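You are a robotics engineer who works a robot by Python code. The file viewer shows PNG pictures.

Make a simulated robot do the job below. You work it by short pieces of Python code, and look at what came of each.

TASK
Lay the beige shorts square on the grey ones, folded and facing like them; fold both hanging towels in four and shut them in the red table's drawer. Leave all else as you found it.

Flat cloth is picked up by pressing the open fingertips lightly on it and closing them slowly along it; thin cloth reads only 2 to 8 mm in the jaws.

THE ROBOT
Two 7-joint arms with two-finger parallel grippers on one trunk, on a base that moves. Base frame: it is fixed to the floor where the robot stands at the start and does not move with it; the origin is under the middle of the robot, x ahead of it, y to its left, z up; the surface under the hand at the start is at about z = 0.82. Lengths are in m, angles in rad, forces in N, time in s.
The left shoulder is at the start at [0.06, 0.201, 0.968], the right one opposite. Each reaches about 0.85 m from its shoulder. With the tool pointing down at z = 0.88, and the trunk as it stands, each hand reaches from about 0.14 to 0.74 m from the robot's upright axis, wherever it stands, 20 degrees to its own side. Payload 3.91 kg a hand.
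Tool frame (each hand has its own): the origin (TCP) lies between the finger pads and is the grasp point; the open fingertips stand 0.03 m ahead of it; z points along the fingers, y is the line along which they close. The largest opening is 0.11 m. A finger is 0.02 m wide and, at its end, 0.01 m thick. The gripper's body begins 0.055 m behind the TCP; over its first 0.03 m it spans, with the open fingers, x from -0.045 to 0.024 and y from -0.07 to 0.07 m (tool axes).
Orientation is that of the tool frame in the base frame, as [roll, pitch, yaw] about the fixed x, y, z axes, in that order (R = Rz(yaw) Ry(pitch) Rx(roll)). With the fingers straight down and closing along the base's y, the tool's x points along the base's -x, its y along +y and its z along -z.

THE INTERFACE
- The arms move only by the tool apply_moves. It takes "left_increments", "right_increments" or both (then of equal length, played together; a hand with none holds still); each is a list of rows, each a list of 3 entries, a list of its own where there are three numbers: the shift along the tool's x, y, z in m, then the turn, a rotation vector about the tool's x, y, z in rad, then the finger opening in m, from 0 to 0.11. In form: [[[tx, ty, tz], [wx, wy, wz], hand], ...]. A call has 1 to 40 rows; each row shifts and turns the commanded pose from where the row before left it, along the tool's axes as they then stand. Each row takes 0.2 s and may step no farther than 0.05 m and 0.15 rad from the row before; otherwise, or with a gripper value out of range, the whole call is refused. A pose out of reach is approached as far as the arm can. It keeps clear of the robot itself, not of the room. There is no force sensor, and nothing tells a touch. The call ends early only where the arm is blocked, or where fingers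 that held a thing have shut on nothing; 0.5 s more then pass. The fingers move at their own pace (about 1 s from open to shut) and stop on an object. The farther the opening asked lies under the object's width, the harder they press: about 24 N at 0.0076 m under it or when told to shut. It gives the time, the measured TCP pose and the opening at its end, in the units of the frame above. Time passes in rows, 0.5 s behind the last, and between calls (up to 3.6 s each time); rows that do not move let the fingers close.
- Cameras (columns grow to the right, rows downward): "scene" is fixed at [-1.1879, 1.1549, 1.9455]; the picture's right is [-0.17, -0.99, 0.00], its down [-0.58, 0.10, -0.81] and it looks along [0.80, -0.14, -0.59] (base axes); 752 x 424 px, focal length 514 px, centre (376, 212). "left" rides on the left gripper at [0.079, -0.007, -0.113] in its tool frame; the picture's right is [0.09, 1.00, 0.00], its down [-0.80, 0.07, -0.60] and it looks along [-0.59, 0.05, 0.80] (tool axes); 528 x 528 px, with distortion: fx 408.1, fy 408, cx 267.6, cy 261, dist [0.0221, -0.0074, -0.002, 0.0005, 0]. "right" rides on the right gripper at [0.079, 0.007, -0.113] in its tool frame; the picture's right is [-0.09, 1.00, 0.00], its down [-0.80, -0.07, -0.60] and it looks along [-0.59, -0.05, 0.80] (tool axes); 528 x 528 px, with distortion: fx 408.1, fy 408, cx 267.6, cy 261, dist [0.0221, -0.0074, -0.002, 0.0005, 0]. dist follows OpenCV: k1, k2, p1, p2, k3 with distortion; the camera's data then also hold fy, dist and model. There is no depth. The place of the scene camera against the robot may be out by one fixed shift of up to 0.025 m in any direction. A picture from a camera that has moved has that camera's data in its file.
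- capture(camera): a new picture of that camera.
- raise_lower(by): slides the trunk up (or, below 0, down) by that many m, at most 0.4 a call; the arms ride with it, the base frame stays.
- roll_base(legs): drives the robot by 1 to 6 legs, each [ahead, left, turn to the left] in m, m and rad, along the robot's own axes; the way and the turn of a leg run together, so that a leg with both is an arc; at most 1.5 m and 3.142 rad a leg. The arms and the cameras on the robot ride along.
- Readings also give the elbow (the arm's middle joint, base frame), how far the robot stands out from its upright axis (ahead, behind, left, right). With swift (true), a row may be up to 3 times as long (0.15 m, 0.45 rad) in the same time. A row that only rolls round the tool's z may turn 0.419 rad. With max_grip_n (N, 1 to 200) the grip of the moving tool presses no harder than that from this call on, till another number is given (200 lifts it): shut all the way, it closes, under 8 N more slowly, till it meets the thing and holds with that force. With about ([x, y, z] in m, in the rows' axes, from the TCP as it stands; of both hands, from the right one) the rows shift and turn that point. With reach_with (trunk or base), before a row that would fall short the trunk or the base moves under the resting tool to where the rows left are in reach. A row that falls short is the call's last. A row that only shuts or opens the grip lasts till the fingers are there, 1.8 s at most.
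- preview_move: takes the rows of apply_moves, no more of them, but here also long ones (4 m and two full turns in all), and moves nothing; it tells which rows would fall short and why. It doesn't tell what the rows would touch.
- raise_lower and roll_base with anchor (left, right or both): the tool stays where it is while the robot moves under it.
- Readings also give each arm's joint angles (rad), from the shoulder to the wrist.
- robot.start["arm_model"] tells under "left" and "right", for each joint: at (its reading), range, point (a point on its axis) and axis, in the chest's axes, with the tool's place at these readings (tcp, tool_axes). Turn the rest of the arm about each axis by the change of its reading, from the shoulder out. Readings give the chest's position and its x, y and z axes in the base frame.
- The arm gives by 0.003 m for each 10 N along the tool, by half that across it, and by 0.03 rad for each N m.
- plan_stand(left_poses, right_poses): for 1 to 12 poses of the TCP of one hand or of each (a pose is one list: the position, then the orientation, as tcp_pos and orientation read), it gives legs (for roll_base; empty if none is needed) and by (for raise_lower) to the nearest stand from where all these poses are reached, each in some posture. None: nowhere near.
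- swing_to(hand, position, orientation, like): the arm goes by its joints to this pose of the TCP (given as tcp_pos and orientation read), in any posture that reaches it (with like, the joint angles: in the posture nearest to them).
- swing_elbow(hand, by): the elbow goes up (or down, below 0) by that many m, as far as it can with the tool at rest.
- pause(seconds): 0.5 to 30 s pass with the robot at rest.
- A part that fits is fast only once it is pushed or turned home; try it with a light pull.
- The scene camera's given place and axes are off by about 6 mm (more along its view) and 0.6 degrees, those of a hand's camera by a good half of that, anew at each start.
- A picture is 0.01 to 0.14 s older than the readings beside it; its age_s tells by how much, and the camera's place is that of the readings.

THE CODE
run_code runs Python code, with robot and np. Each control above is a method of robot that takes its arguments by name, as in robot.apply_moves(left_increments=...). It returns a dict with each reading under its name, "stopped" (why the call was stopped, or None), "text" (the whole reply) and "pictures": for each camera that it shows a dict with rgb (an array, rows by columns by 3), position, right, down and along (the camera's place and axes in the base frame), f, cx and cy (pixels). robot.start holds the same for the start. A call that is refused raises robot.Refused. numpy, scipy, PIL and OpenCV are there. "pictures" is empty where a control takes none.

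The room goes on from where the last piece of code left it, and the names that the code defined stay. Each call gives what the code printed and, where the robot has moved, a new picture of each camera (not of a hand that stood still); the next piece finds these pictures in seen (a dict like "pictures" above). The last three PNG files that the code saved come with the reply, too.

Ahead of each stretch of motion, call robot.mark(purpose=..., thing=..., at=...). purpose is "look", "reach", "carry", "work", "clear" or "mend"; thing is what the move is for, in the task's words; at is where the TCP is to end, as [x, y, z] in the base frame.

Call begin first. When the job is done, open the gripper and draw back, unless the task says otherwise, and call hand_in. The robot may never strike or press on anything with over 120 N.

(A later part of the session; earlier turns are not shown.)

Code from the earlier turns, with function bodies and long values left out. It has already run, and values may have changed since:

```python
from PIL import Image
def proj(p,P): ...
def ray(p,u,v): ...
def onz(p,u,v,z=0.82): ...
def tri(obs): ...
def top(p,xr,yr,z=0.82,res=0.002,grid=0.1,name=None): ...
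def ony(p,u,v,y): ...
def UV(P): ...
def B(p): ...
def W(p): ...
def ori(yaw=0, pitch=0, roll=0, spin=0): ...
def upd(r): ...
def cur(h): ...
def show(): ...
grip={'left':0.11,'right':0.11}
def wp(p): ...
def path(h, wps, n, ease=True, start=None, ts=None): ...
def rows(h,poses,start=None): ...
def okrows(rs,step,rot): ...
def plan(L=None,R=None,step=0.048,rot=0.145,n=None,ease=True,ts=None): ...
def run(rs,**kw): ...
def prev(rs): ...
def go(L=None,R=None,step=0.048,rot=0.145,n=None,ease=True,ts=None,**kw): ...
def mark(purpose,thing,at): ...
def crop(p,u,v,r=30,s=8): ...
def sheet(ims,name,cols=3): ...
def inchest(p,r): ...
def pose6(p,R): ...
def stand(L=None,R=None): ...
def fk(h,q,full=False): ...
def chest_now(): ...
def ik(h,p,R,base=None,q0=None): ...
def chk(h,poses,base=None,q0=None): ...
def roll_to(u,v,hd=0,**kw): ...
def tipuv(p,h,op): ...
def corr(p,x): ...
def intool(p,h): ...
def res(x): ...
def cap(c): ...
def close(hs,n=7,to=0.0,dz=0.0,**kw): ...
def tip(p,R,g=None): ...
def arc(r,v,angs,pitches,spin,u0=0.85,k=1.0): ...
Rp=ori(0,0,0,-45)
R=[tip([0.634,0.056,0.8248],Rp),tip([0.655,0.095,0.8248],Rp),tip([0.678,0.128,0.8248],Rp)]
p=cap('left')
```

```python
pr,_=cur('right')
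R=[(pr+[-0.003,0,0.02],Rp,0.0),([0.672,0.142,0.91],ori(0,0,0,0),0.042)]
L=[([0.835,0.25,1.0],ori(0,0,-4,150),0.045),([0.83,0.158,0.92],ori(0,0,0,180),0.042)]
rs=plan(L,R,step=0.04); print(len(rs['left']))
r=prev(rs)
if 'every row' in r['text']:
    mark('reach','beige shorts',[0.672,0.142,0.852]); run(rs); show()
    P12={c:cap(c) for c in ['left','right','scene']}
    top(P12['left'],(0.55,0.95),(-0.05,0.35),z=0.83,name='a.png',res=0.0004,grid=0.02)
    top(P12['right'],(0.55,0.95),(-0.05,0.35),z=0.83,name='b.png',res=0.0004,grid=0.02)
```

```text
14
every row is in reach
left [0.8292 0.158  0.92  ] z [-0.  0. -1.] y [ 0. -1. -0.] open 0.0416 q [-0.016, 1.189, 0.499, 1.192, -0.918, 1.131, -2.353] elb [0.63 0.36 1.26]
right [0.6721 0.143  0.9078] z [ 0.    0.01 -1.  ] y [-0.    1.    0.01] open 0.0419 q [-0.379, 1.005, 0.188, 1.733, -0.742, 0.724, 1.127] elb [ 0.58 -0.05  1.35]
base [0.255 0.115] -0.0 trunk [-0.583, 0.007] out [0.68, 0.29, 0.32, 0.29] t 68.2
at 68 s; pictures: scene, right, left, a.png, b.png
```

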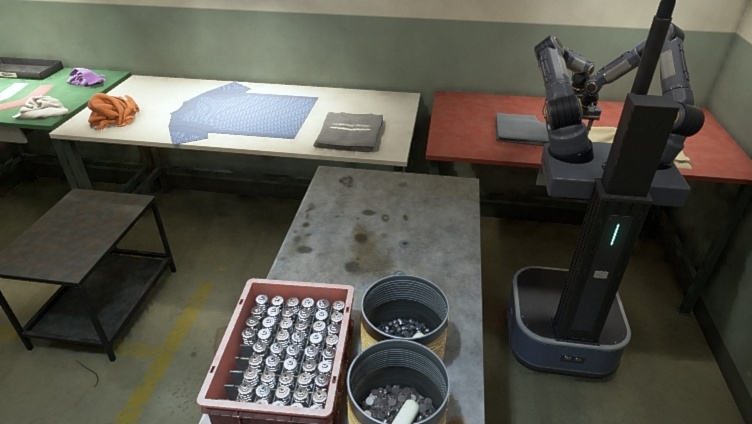

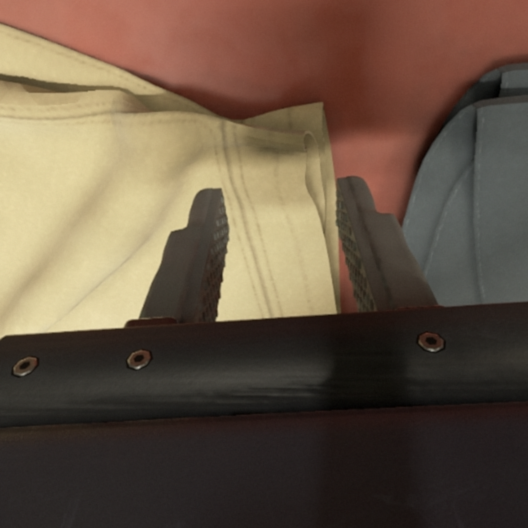

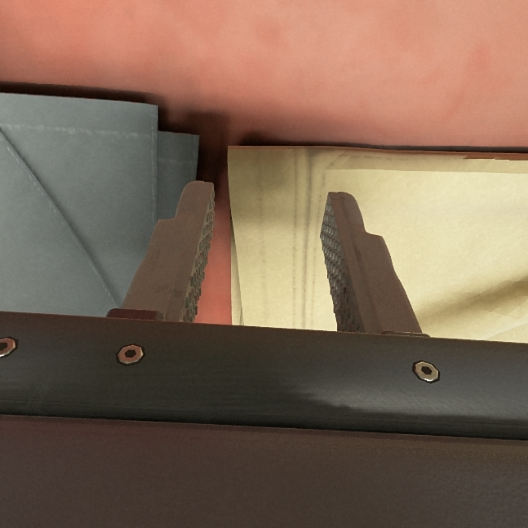

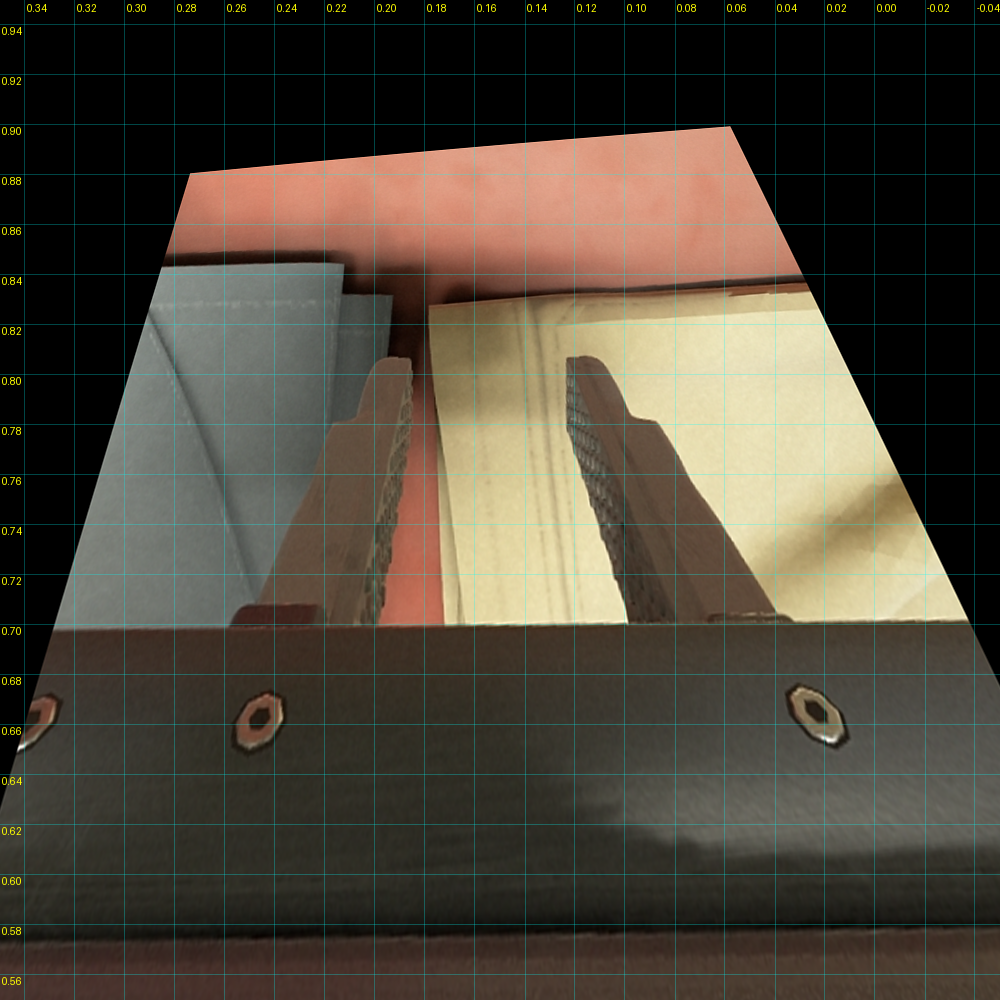

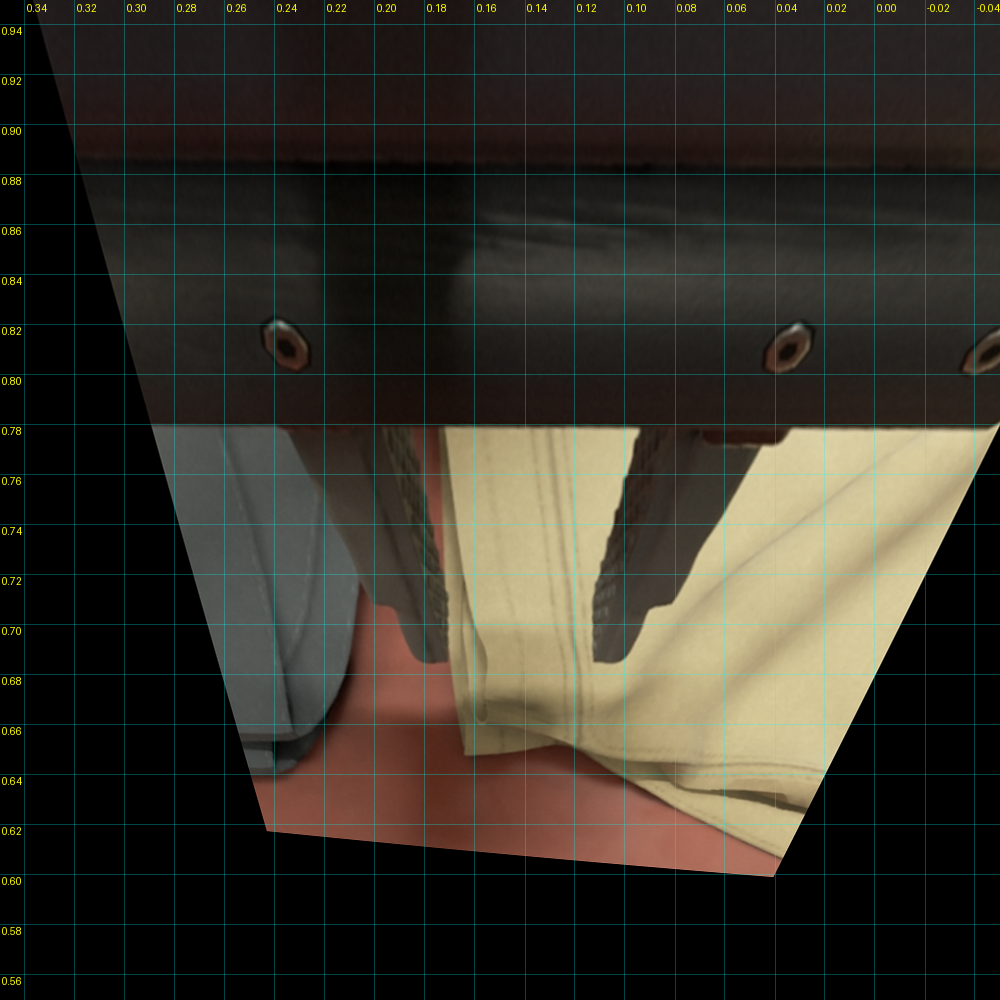

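```python
R=[([0.683,0.136,0.875],ori(0,0,0,0),0.04),([0.676,0.136,0.8523],ori(0,0,0,0),0.04)]
L=[([0.811,0.151,0.88],ori(0,0,-2,180),0.04),([0.811,0.151,0.8518],ori(0,0,-2,180),0.04)]
mark('reach','beige shorts',R[-1][0]); go(L,R,step=0.02); show()
P13={c:cap(c) for c in ['left','right']}
sheet([crop(P13['left'],270,200,110,3),crop(P13['right'],270,190,110,3)],'a.png')
```

```text
left [0.8112 0.15   0.8545] z [ 0.   -0.04 -1.  ] y [ 0.   -1.    0.04] open 0.039 q [0.024, 1.283, 0.478, 1.253, -0.991, 0.979, -2.288] elb [0.64 0.36 1.23]
right [0.6772 0.1363 0.8554] z [ 0.01  0.   -1.  ] y [0. 1. 0.] open 0.0387 q [-0.37, 1.124, 0.119, 1.7, -0.789, 0.621, 1.147] elb [ 0.6  -0.03  1.31]
base [0.255 0.115] -0.0 trunk [-0.583, 0.007] out [0.66, 0.29, 0.32, 0.29] t 69.9
at 70 s; pictures: scene, right, left, a.png
```

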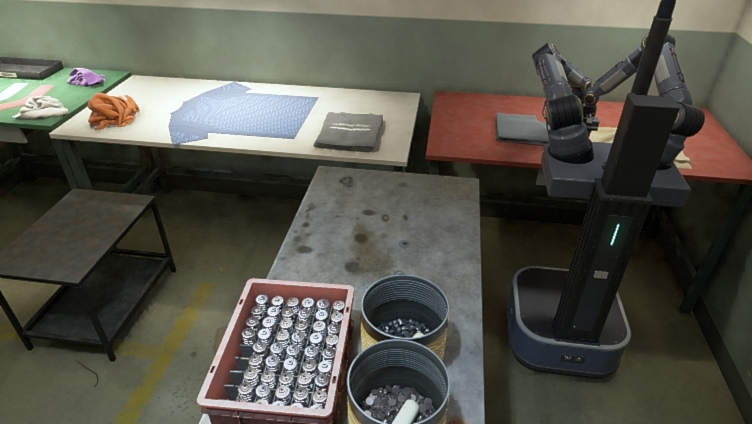

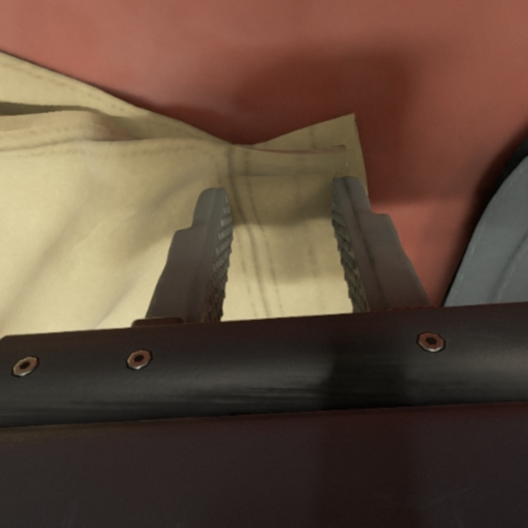

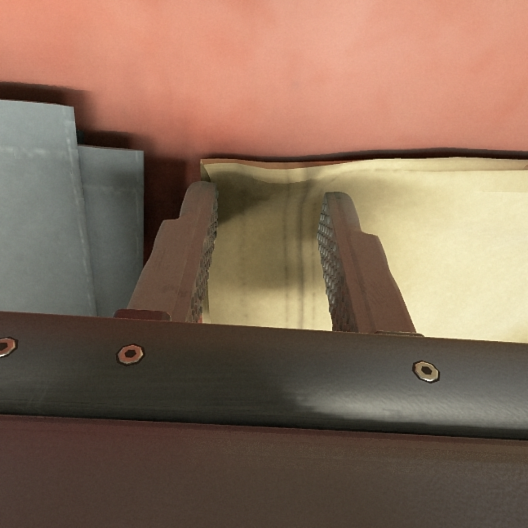

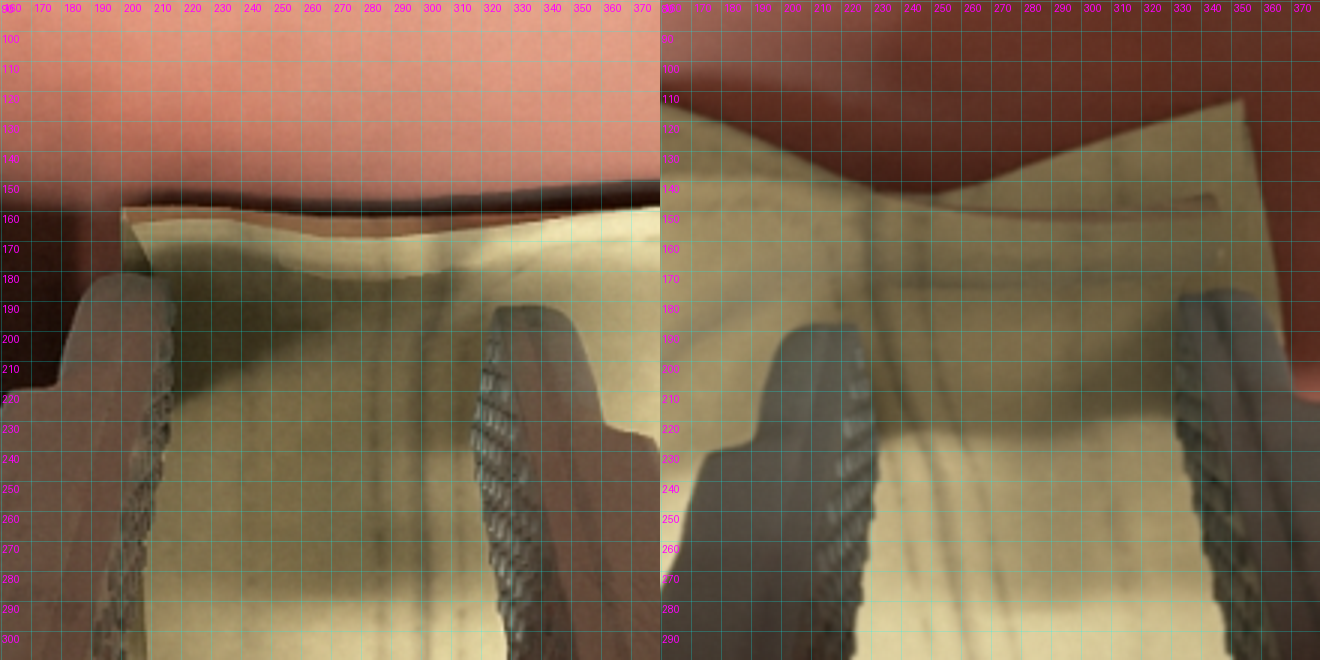

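```python
mark('reach','beige shorts',cur('right')[0])
close(['left','right'],n=6); show()
P14={c:cap(c) for c in ['left','right']}
sheet([crop(P14['left'],270,200,80,4),crop(P14['right'],270,180,80,4)],'a.png')
```

```text
STOPPED: stopped in row 4 (right hand): the held thing left the tool; the commanded pose is now the measured one
left [0.8105 0.1493 0.857 ] z [ 0.   -0.05 -1.  ] y [-0.01 -1.    0.05] open 0.0147 q [0.028, 1.276, 0.483, 1.262, -0.988, 0.976, -2.295] elb [0.64 0.36 1.23]
right [0.6773 0.1375 0.8569] z [ 0.01  0.01 -1.  ] y [0.   1.   0.01] open 0.0118 q [-0.368, 1.119, 0.124, 1.702, -0.785, 0.618, 1.143] elb [ 0.6  -0.03  1.32]
base [0.255 0.115] -0.0 trunk [-0.583, 0.007] out [0.66, 0.29, 0.32, 0.29] t 72.8
at 73 s; pictures: scene, right, left, a.png
```

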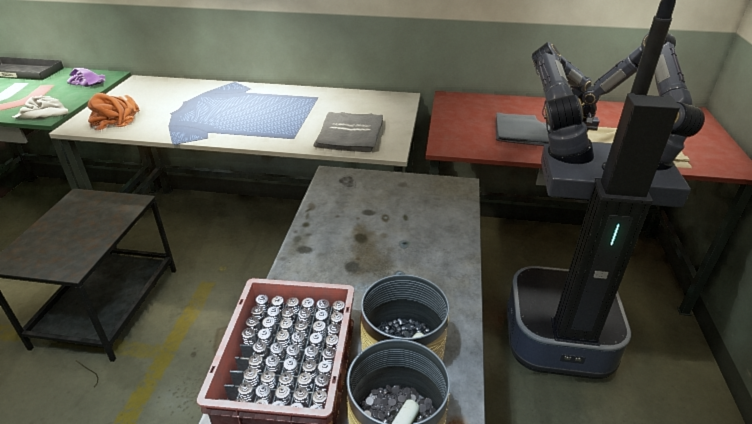

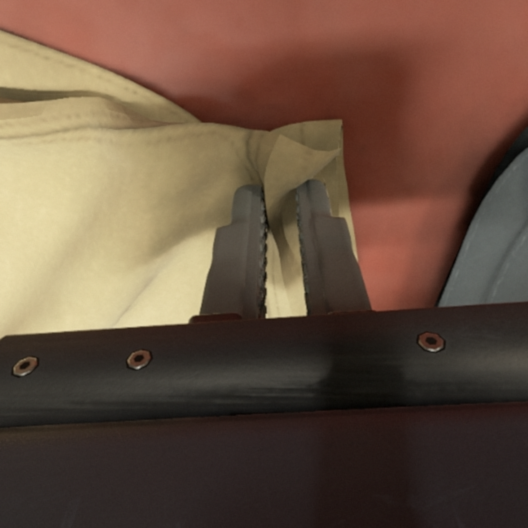

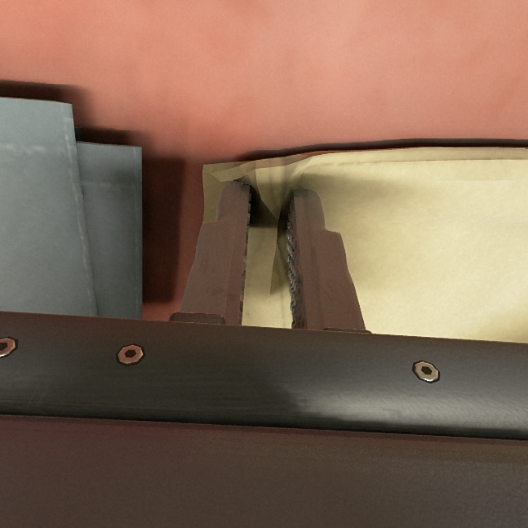

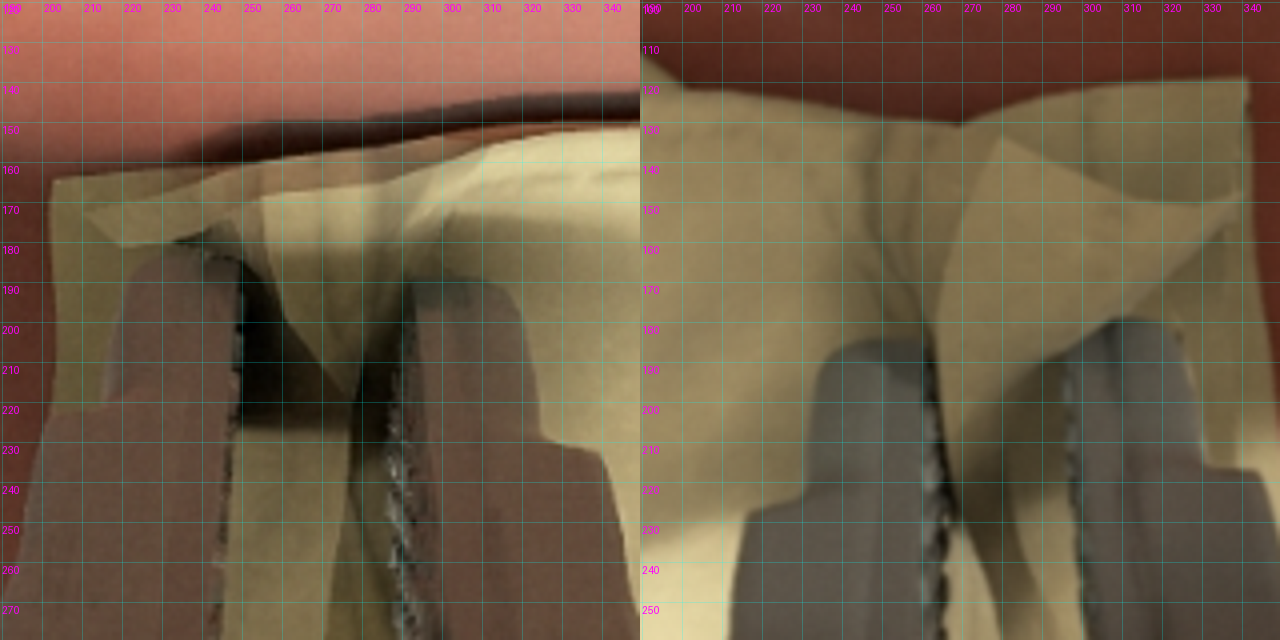

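```python
grip['left']=0.0133;grip['right']=0.0133
pl,Rl=cur('left');pr,Rr=cur('right')
Ri=ori(0,25,0,0)
L=[(pl+[0,0,0.003],Rl,0.035),(pl+[0,0,0.04],Rl,0.06),([0.775,0.135,0.915],ori(0,0,0,130),0.10),([0.745,0.118,0.89],ori(0,0,0,90),0.11)]
R=[(pr+[0,0,0.003],Rr,0.035),(pr+[-0.015,-0.005,0.04],ori(0,6,0,0),0.035),tip([0.625,0.04,0.90],ori(0,22,0,0),0.01),tip([0.63,0.03,0.90],Ri,0.0)]
rs=plan(L,R,ts=np.array([0.6,1.4,3.6,5.4]),ease=False,step=0.04); print(len(rs['left']))
r=prev(rs)
if 'every row' in r['text']:
    mark('mend','beige shorts',[0.745,0.118,0.853]); run(rs); show()
    P15={c:cap(c) for c in ['left','right','scene']}
    top(P15['left'],(0.55,0.95),(-0.15,0.25),z=0.826,name='a.png',res=0.0004,grid=0.02)
    top(P15['right'],(0.5,0.9),(-0.2,0.25),z=0.826,name='b.png',res=0.0004,grid=0.02)
```

```text
15
every row is in reach
left [0.7447 0.1181 0.8878] z [ 0.  0. -1.] y [1. 0. 0.] open 0.1075 q [-0.258, 1.107, 0.19, 1.499, -0.721, 0.815, -0.639] elb [0.61 0.3  1.31]
right [0.6173 0.0302 0.9261] z [ 0.42  0.   -0.91] y [-0.  1.  0.] open 0.0 q [-1.311, 1.178, -1.005, 2.372, -0.991, -0.419, 1.695] elb [0.39 0.16 1.36]
base [0.255 0.115] -0.0 trunk [-0.583, 0.007] out [0.56, 0.29, 0.29, 0.29] t 76.8
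at 77 s; pictures: scene, right, left, a.png, b.png
```

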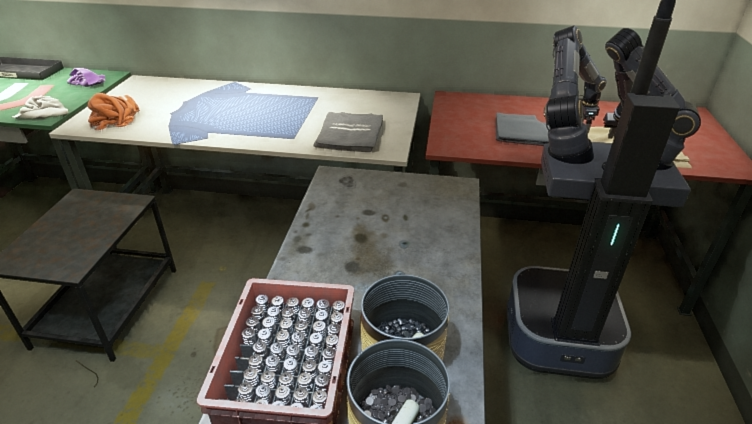

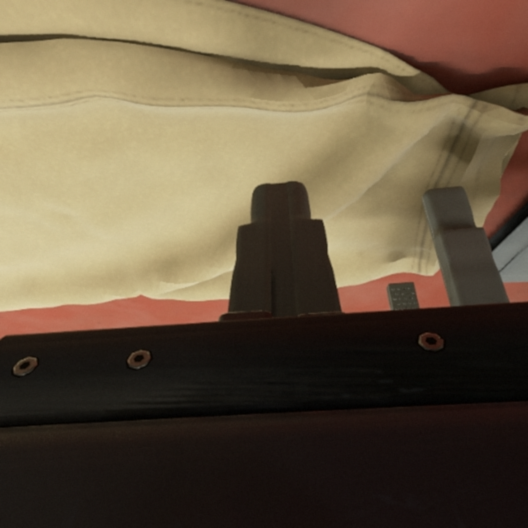

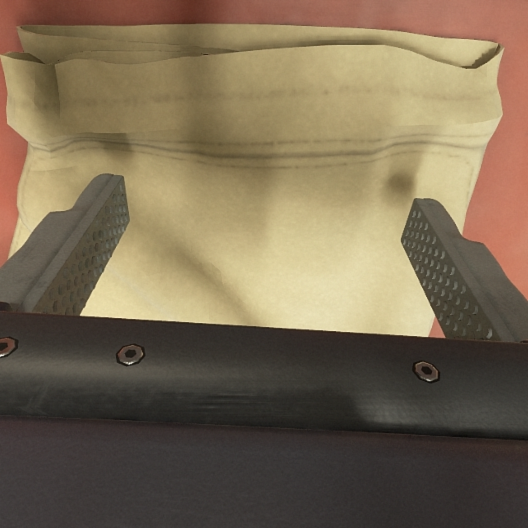

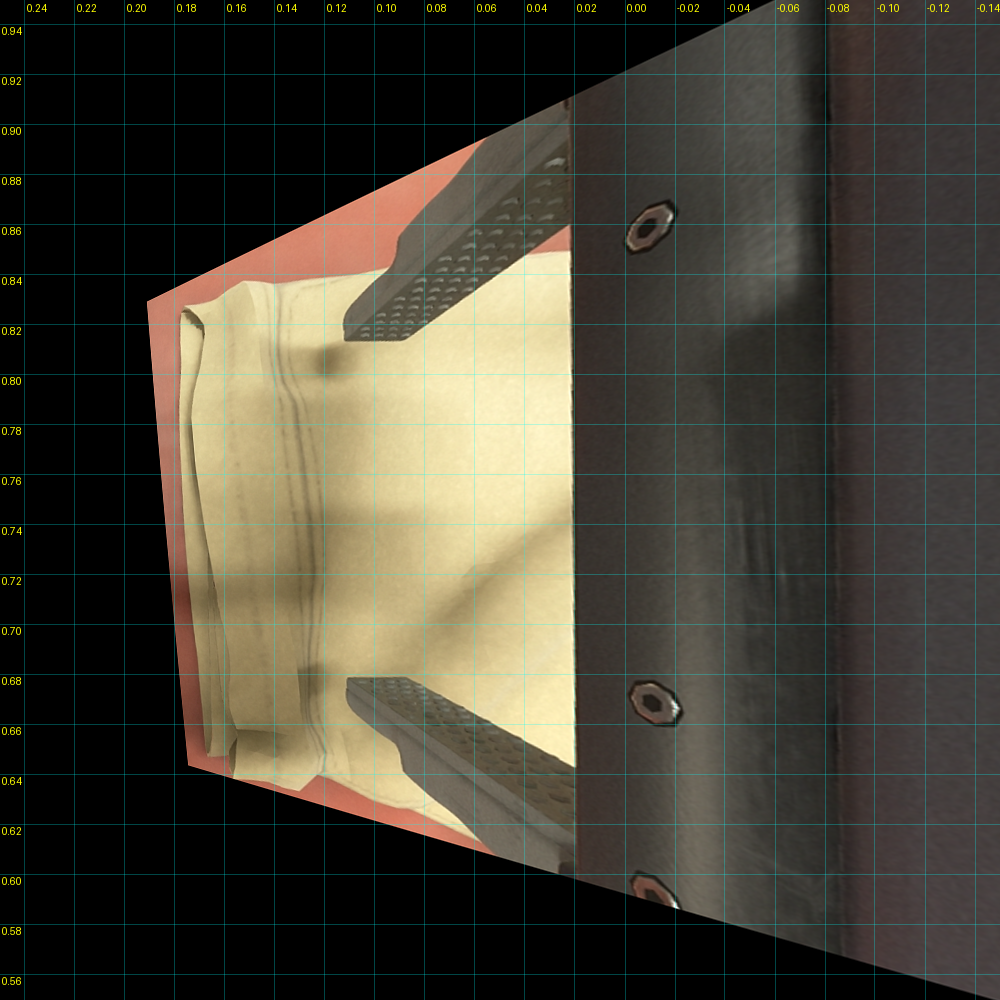

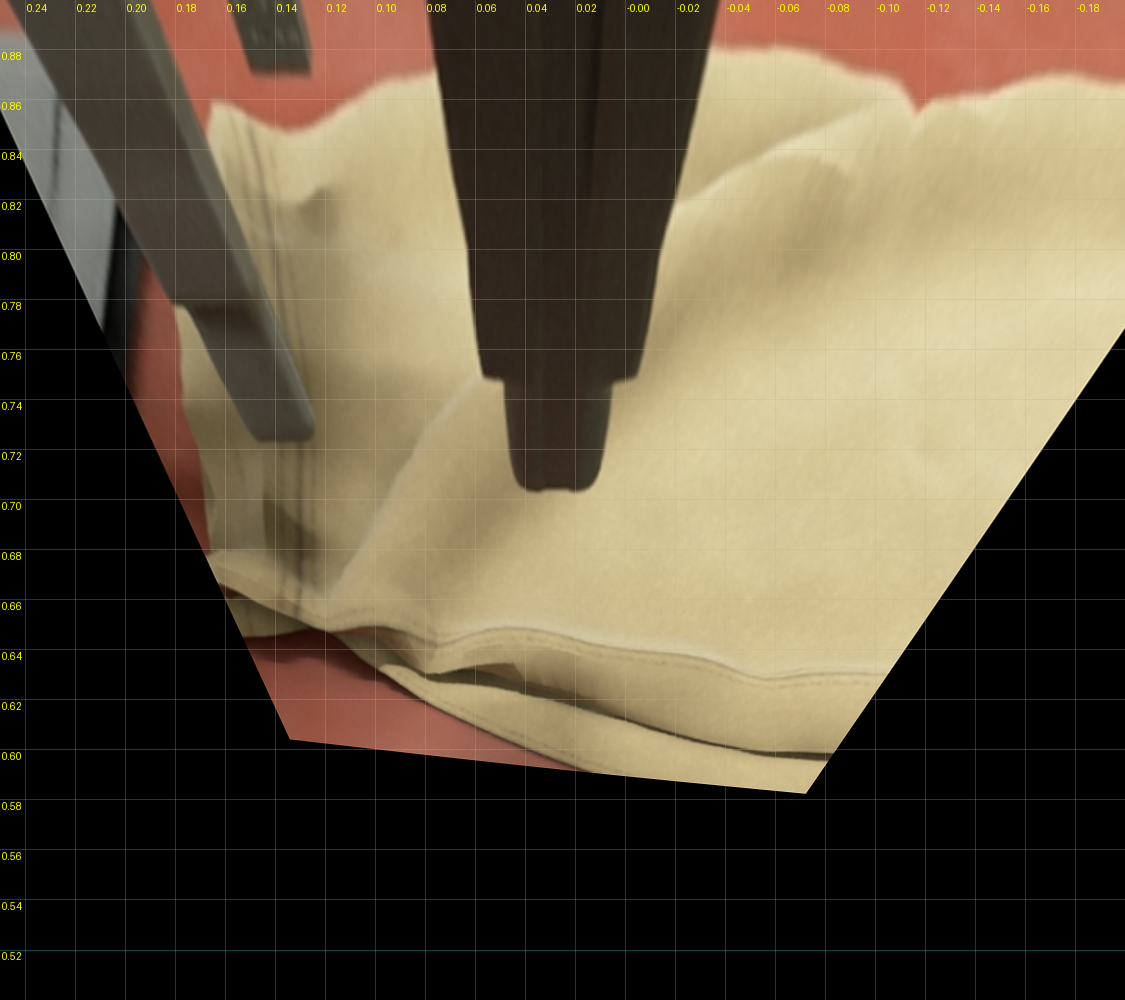

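```python
def iron(u,v,z): return tip([u+0.009,v,z+0.0042],Ri,0.0)
L=[([0.75,0.113,0.865],ori(0,0,0,90),0.11),([0.75,0.113,0.852],)]
R=[iron(0.644,0.085,0.862),iron(0.647,0.10,0.846)]
mark('mend','beige shorts',R[-1][0]); go(L,R,step=0.025); show()
R=[iron(0.640,0.10,0.832),iron(0.629,0.088,0.8262),iron(0.614,0.05,0.8252),iron(0.602,0.0,0.8250),iron(0.594,-0.03,0.825)]
mark('mend','beige shorts',R[-1][0]); go(R=R,step=0.016); show()
p=cap('right'); top(p,(0.5,0.9),(-0.2,0.25),z=0.826,name='b.png',res=0.0004,grid=0.02)
```

```text
left [0.7506 0.1132 0.8546] z [ 0.  0. -1.] y [1. 0. 0.] open 0.1075 q [-0.257, 1.194, 0.168, 1.443, -0.738, 0.777, -0.635] elb [0.62 0.29 1.28]
right [0.6431 0.1001 0.8764] z [ 0.42 -0.   -0.91] y [-0.  1. -0.] open 0.0 q [-1.281, 1.321, -0.806, 2.14, -0.932, -0.279, 1.836] elb [0.41 0.18 1.32]
base [0.255 0.115] -0.0 trunk [-0.583, 0.007] out [0.57, 0.29, 0.29, 0.29] t 78.3
left [0.7506 0.1132 0.8546] z [ 0.  0. -1.] y [1. 0. 0.] open 0.1075 q [-0.257, 1.192, 0.168, 1.443, -0.738, 0.778, -0.635] elb [0.62 0.29 1.28]
right [ 0.5896 -0.0301  0.8576] z [ 0.42  0.   -0.91] y [-0.  1.  0.] open 0.0 q [-1.084, 1.494, -0.944, 2.464, -0.543, -0.82, 1.274] elb [0.47 0.19 1.26]
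base [0.255 0.115] -0.0 trunk [-0.583, 0.007] out [0.57, 0.29, 0.29, 0.3] t 81.3
at 81 s; pictures: scene, right, left, b.png
```

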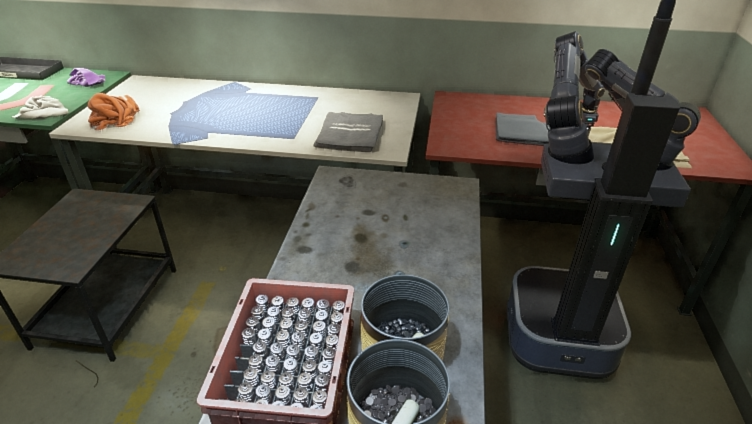

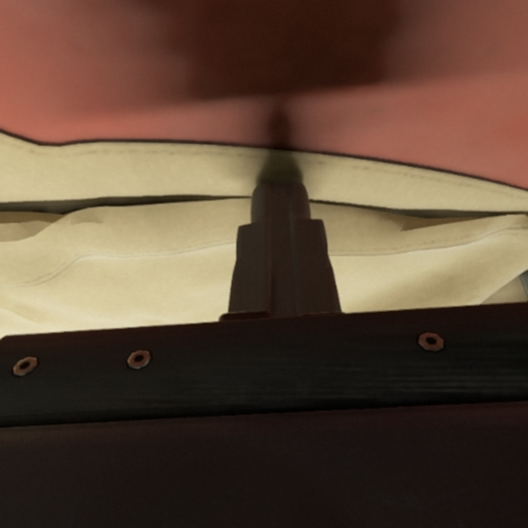

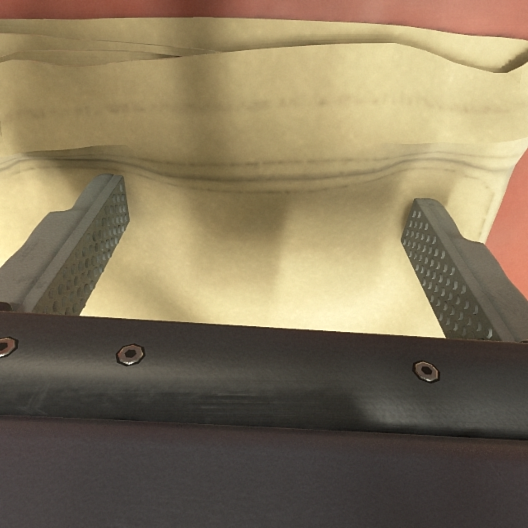

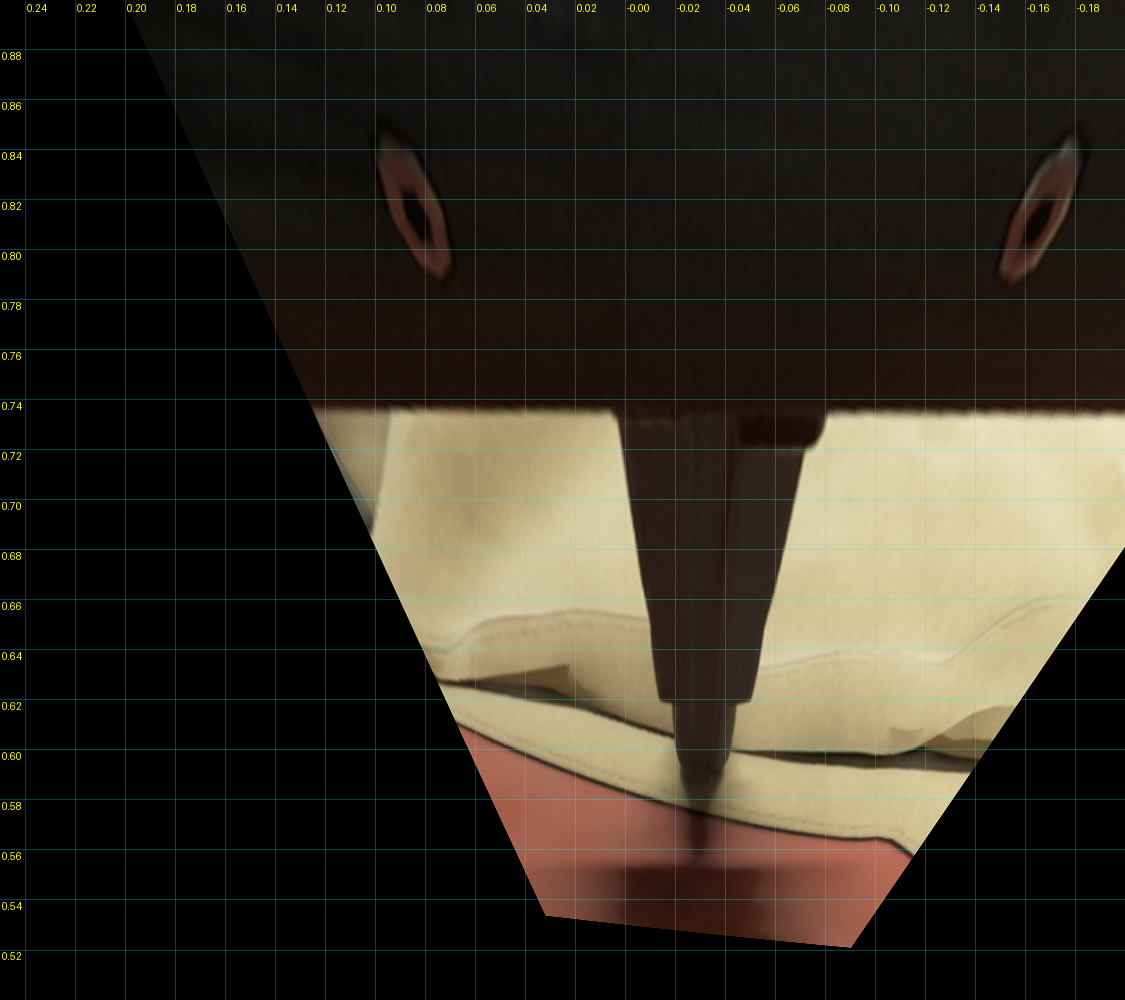

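```python
R=[tip([0.61,-0.03,0.858],ori(0,18,0,-10)),tip([0.655,-0.01,0.858],Rp),tip([0.662,0.0,0.845],Rp),tip([0.658,0.003,0.8285],Rp)]
rs=plan(None,R,step=0.025); r=prev(rs)
if 'every row' in r['text']:
    mark('mend','beige shorts',R[-1][0]); run(rs); show()
    R=[tip([0.642,0.004,0.829],Rp),tip([0.626,0.004,0.833],Rp),tip([0.611,0.0,0.831],Rp),tip([0.603,-0.015,0.828],Rp),tip([0.596,-0.05,0.8272],Rp)]
    mark('mend','beige shorts',R[-1][0]); go(R=R,step=0.014); show()
    p=cap('right'); top(p,(0.5,0.9),(-0.2,0.25),z=0.826,name='b.png',res=0.0004,grid=0.02)
```

```text
every row is in reach
left [0.7506 0.1131 0.8546] z [ 0.  0. -1.] y [1. 0. 0.] open 0.1075 q [-0.257, 1.192, 0.168, 1.445, -0.738, 0.778, -0.635] elb [0.62 0.29 1.28]
right [0.6582 0.0033 0.8576] z [ 0. -0. -1.] y [-0.7   0.71 -0.01] open 0.0 q [-0.929, 1.323, -0.986, 1.965, -1.918, -0.672, 1.634] elb [0.51 0.13 1.31]
base [0.255 0.115] -0.0 trunk [-0.583, 0.007] out [0.57, 0.29, 0.29, 0.3] t 83.7
left [0.7505 0.113  0.8546] z [ 0.    0.01 -1.  ] y [1. 0. 0.] open 0.1078 q [-0.257, 1.192, 0.168, 1.445, -0.738, 0.778, -0.635] elb [0.62 0.29 1.28]
right [ 0.5964 -0.051   0.8578] z [-0.01  0.   -1.  ] y [-0.71  0.71  0.01] open 0.0 q [-0.813, 1.19, -0.937, 2.206, -1.74, -0.525, 1.236] elb [0.53 0.09 1.34]
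base [0.255 0.115] -0.0 trunk [-0.583, 0.007] out [0.57, 0.29, 0.29, 0.3] t 86.1
at 86 s; pictures: scene, right, b.png
```

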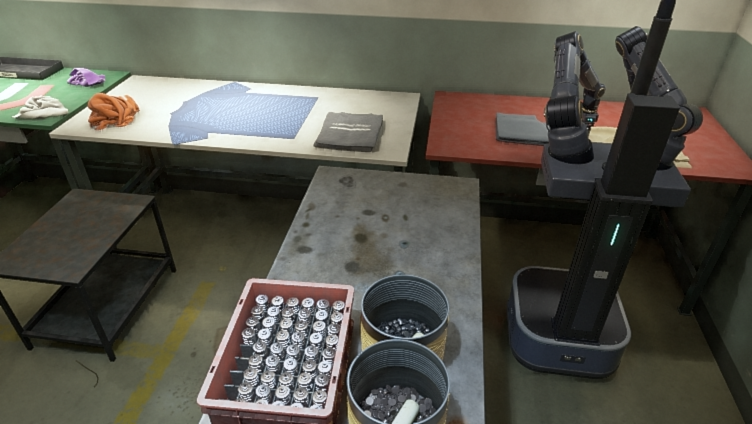

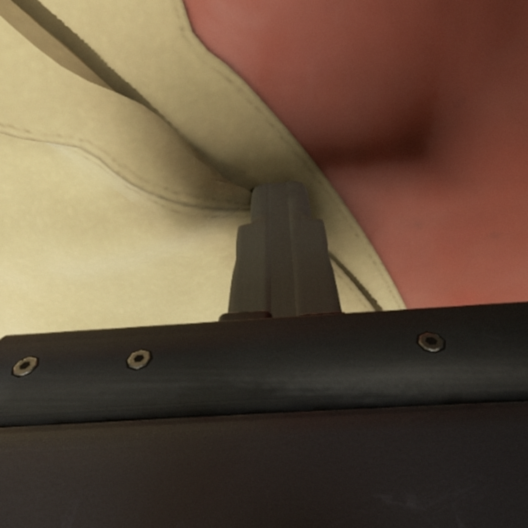

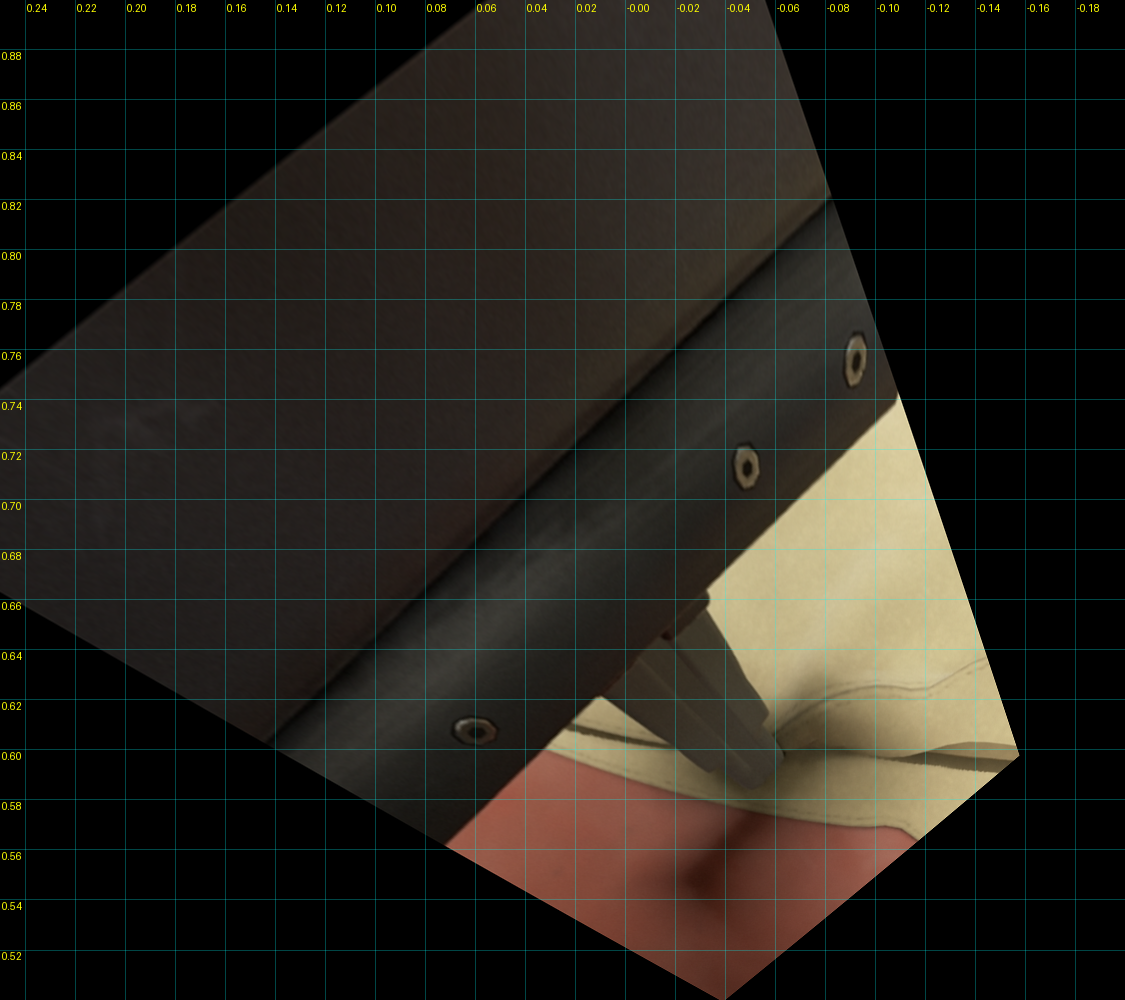

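```python
Image.fromarray(p['rgb']).crop((100,80,440,320)).resize((1360,960),Image.BICUBIC).save('a.png')
Image.fromarray(seen['scene']['rgb']).crop((570,100,650,160)).resize((1280,960),Image.LANCZOS).save('b.png')
```

```text
at 86 s; pictures: a.png, b.png
```

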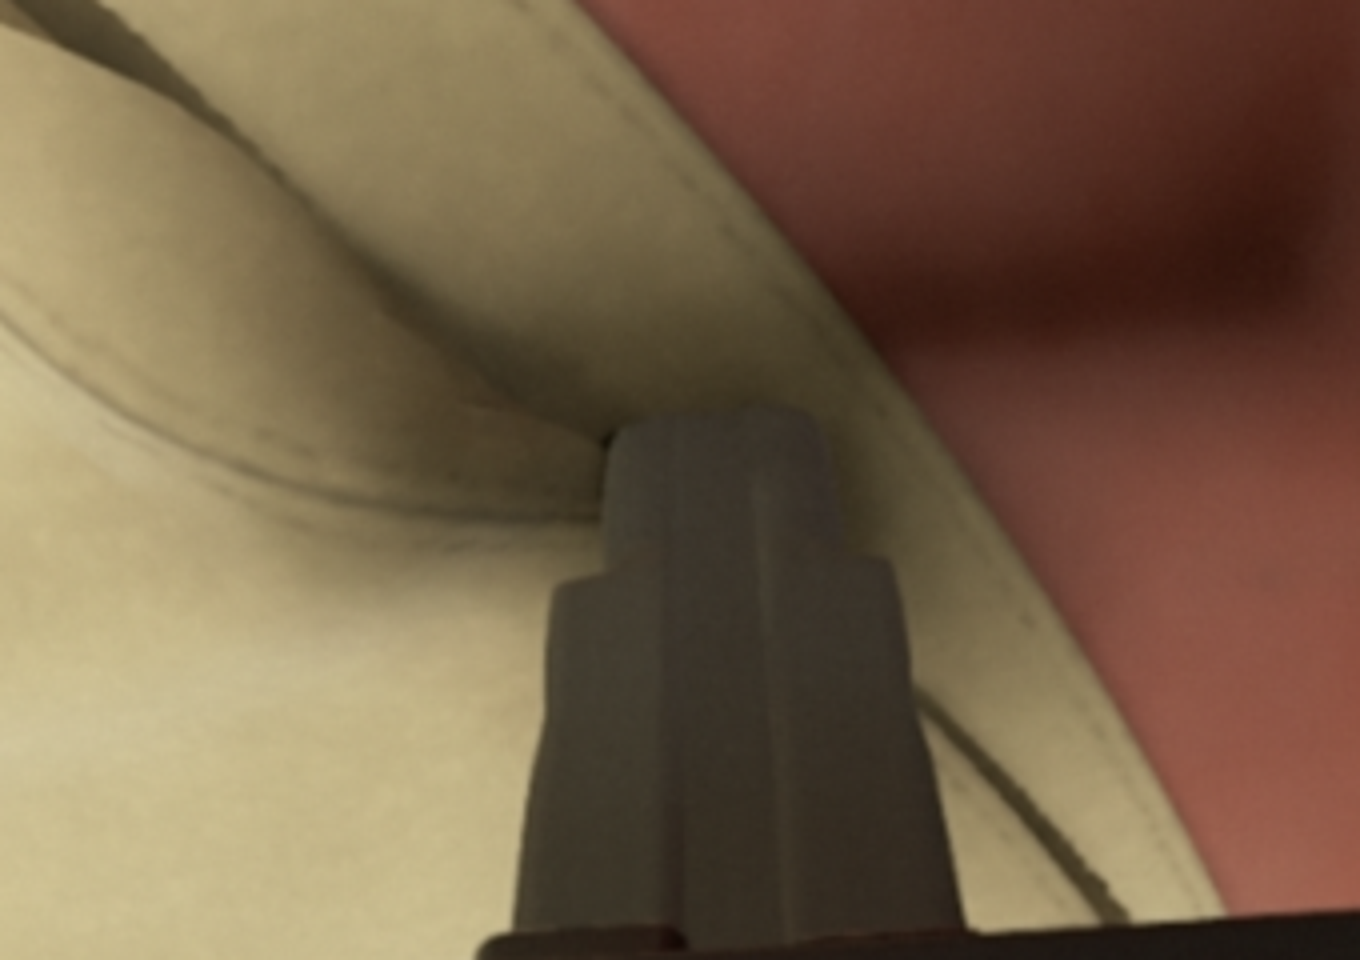

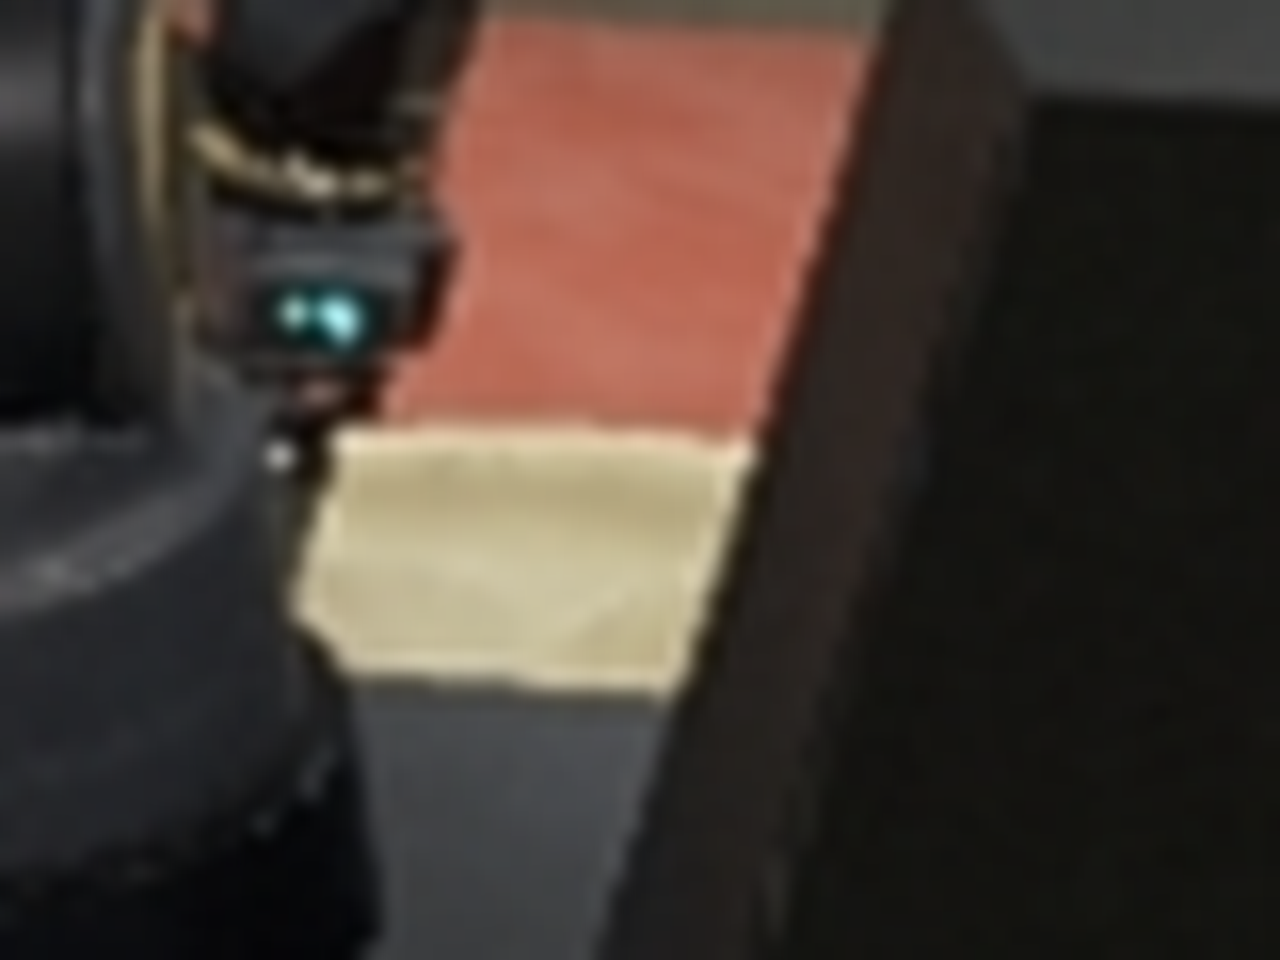

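```python
R=[tip([0.589,-0.09,0.8272],Rp),tip([0.580,-0.15,0.8272],Rp),tip([0.568,-0.21,0.8272],Rp)]
rs=plan(None,R,step=0.018); r=prev(rs)
if 'every row' in r['text']:
    mark('mend','beige shorts',R[-1][0]); run(rs); show()
    p=cap('right'); top(p,(0.45,0.85),(-0.38,0.07),z=0.826,name='b.png',res=0.0004,grid=0.02)
```

```text
every row is in reach
left [0.7506 0.1129 0.8547] z [ 0.    0.01 -1.  ] y [1. 0. 0.] open 0.1075 q [-0.257, 1.192, 0.168, 1.445, -0.738, 0.778, -0.635] elb [0.62 0.29 1.28]
right [ 0.5682 -0.2099  0.8563] z [ 0. -0. -1.] y [-0.71  0.7  -0.  ] open 0.0 q [-0.354, 1.082, -1.101, 2.211, -1.669, -0.578, 0.616] elb [ 0.59 -0.04  1.32]
base [0.255 0.115] -0.0 trunk [-0.583, 0.007] out [0.57, 0.29, 0.29, 0.4] t 89.0
at 89 s; pictures: scene, right, b.png
```

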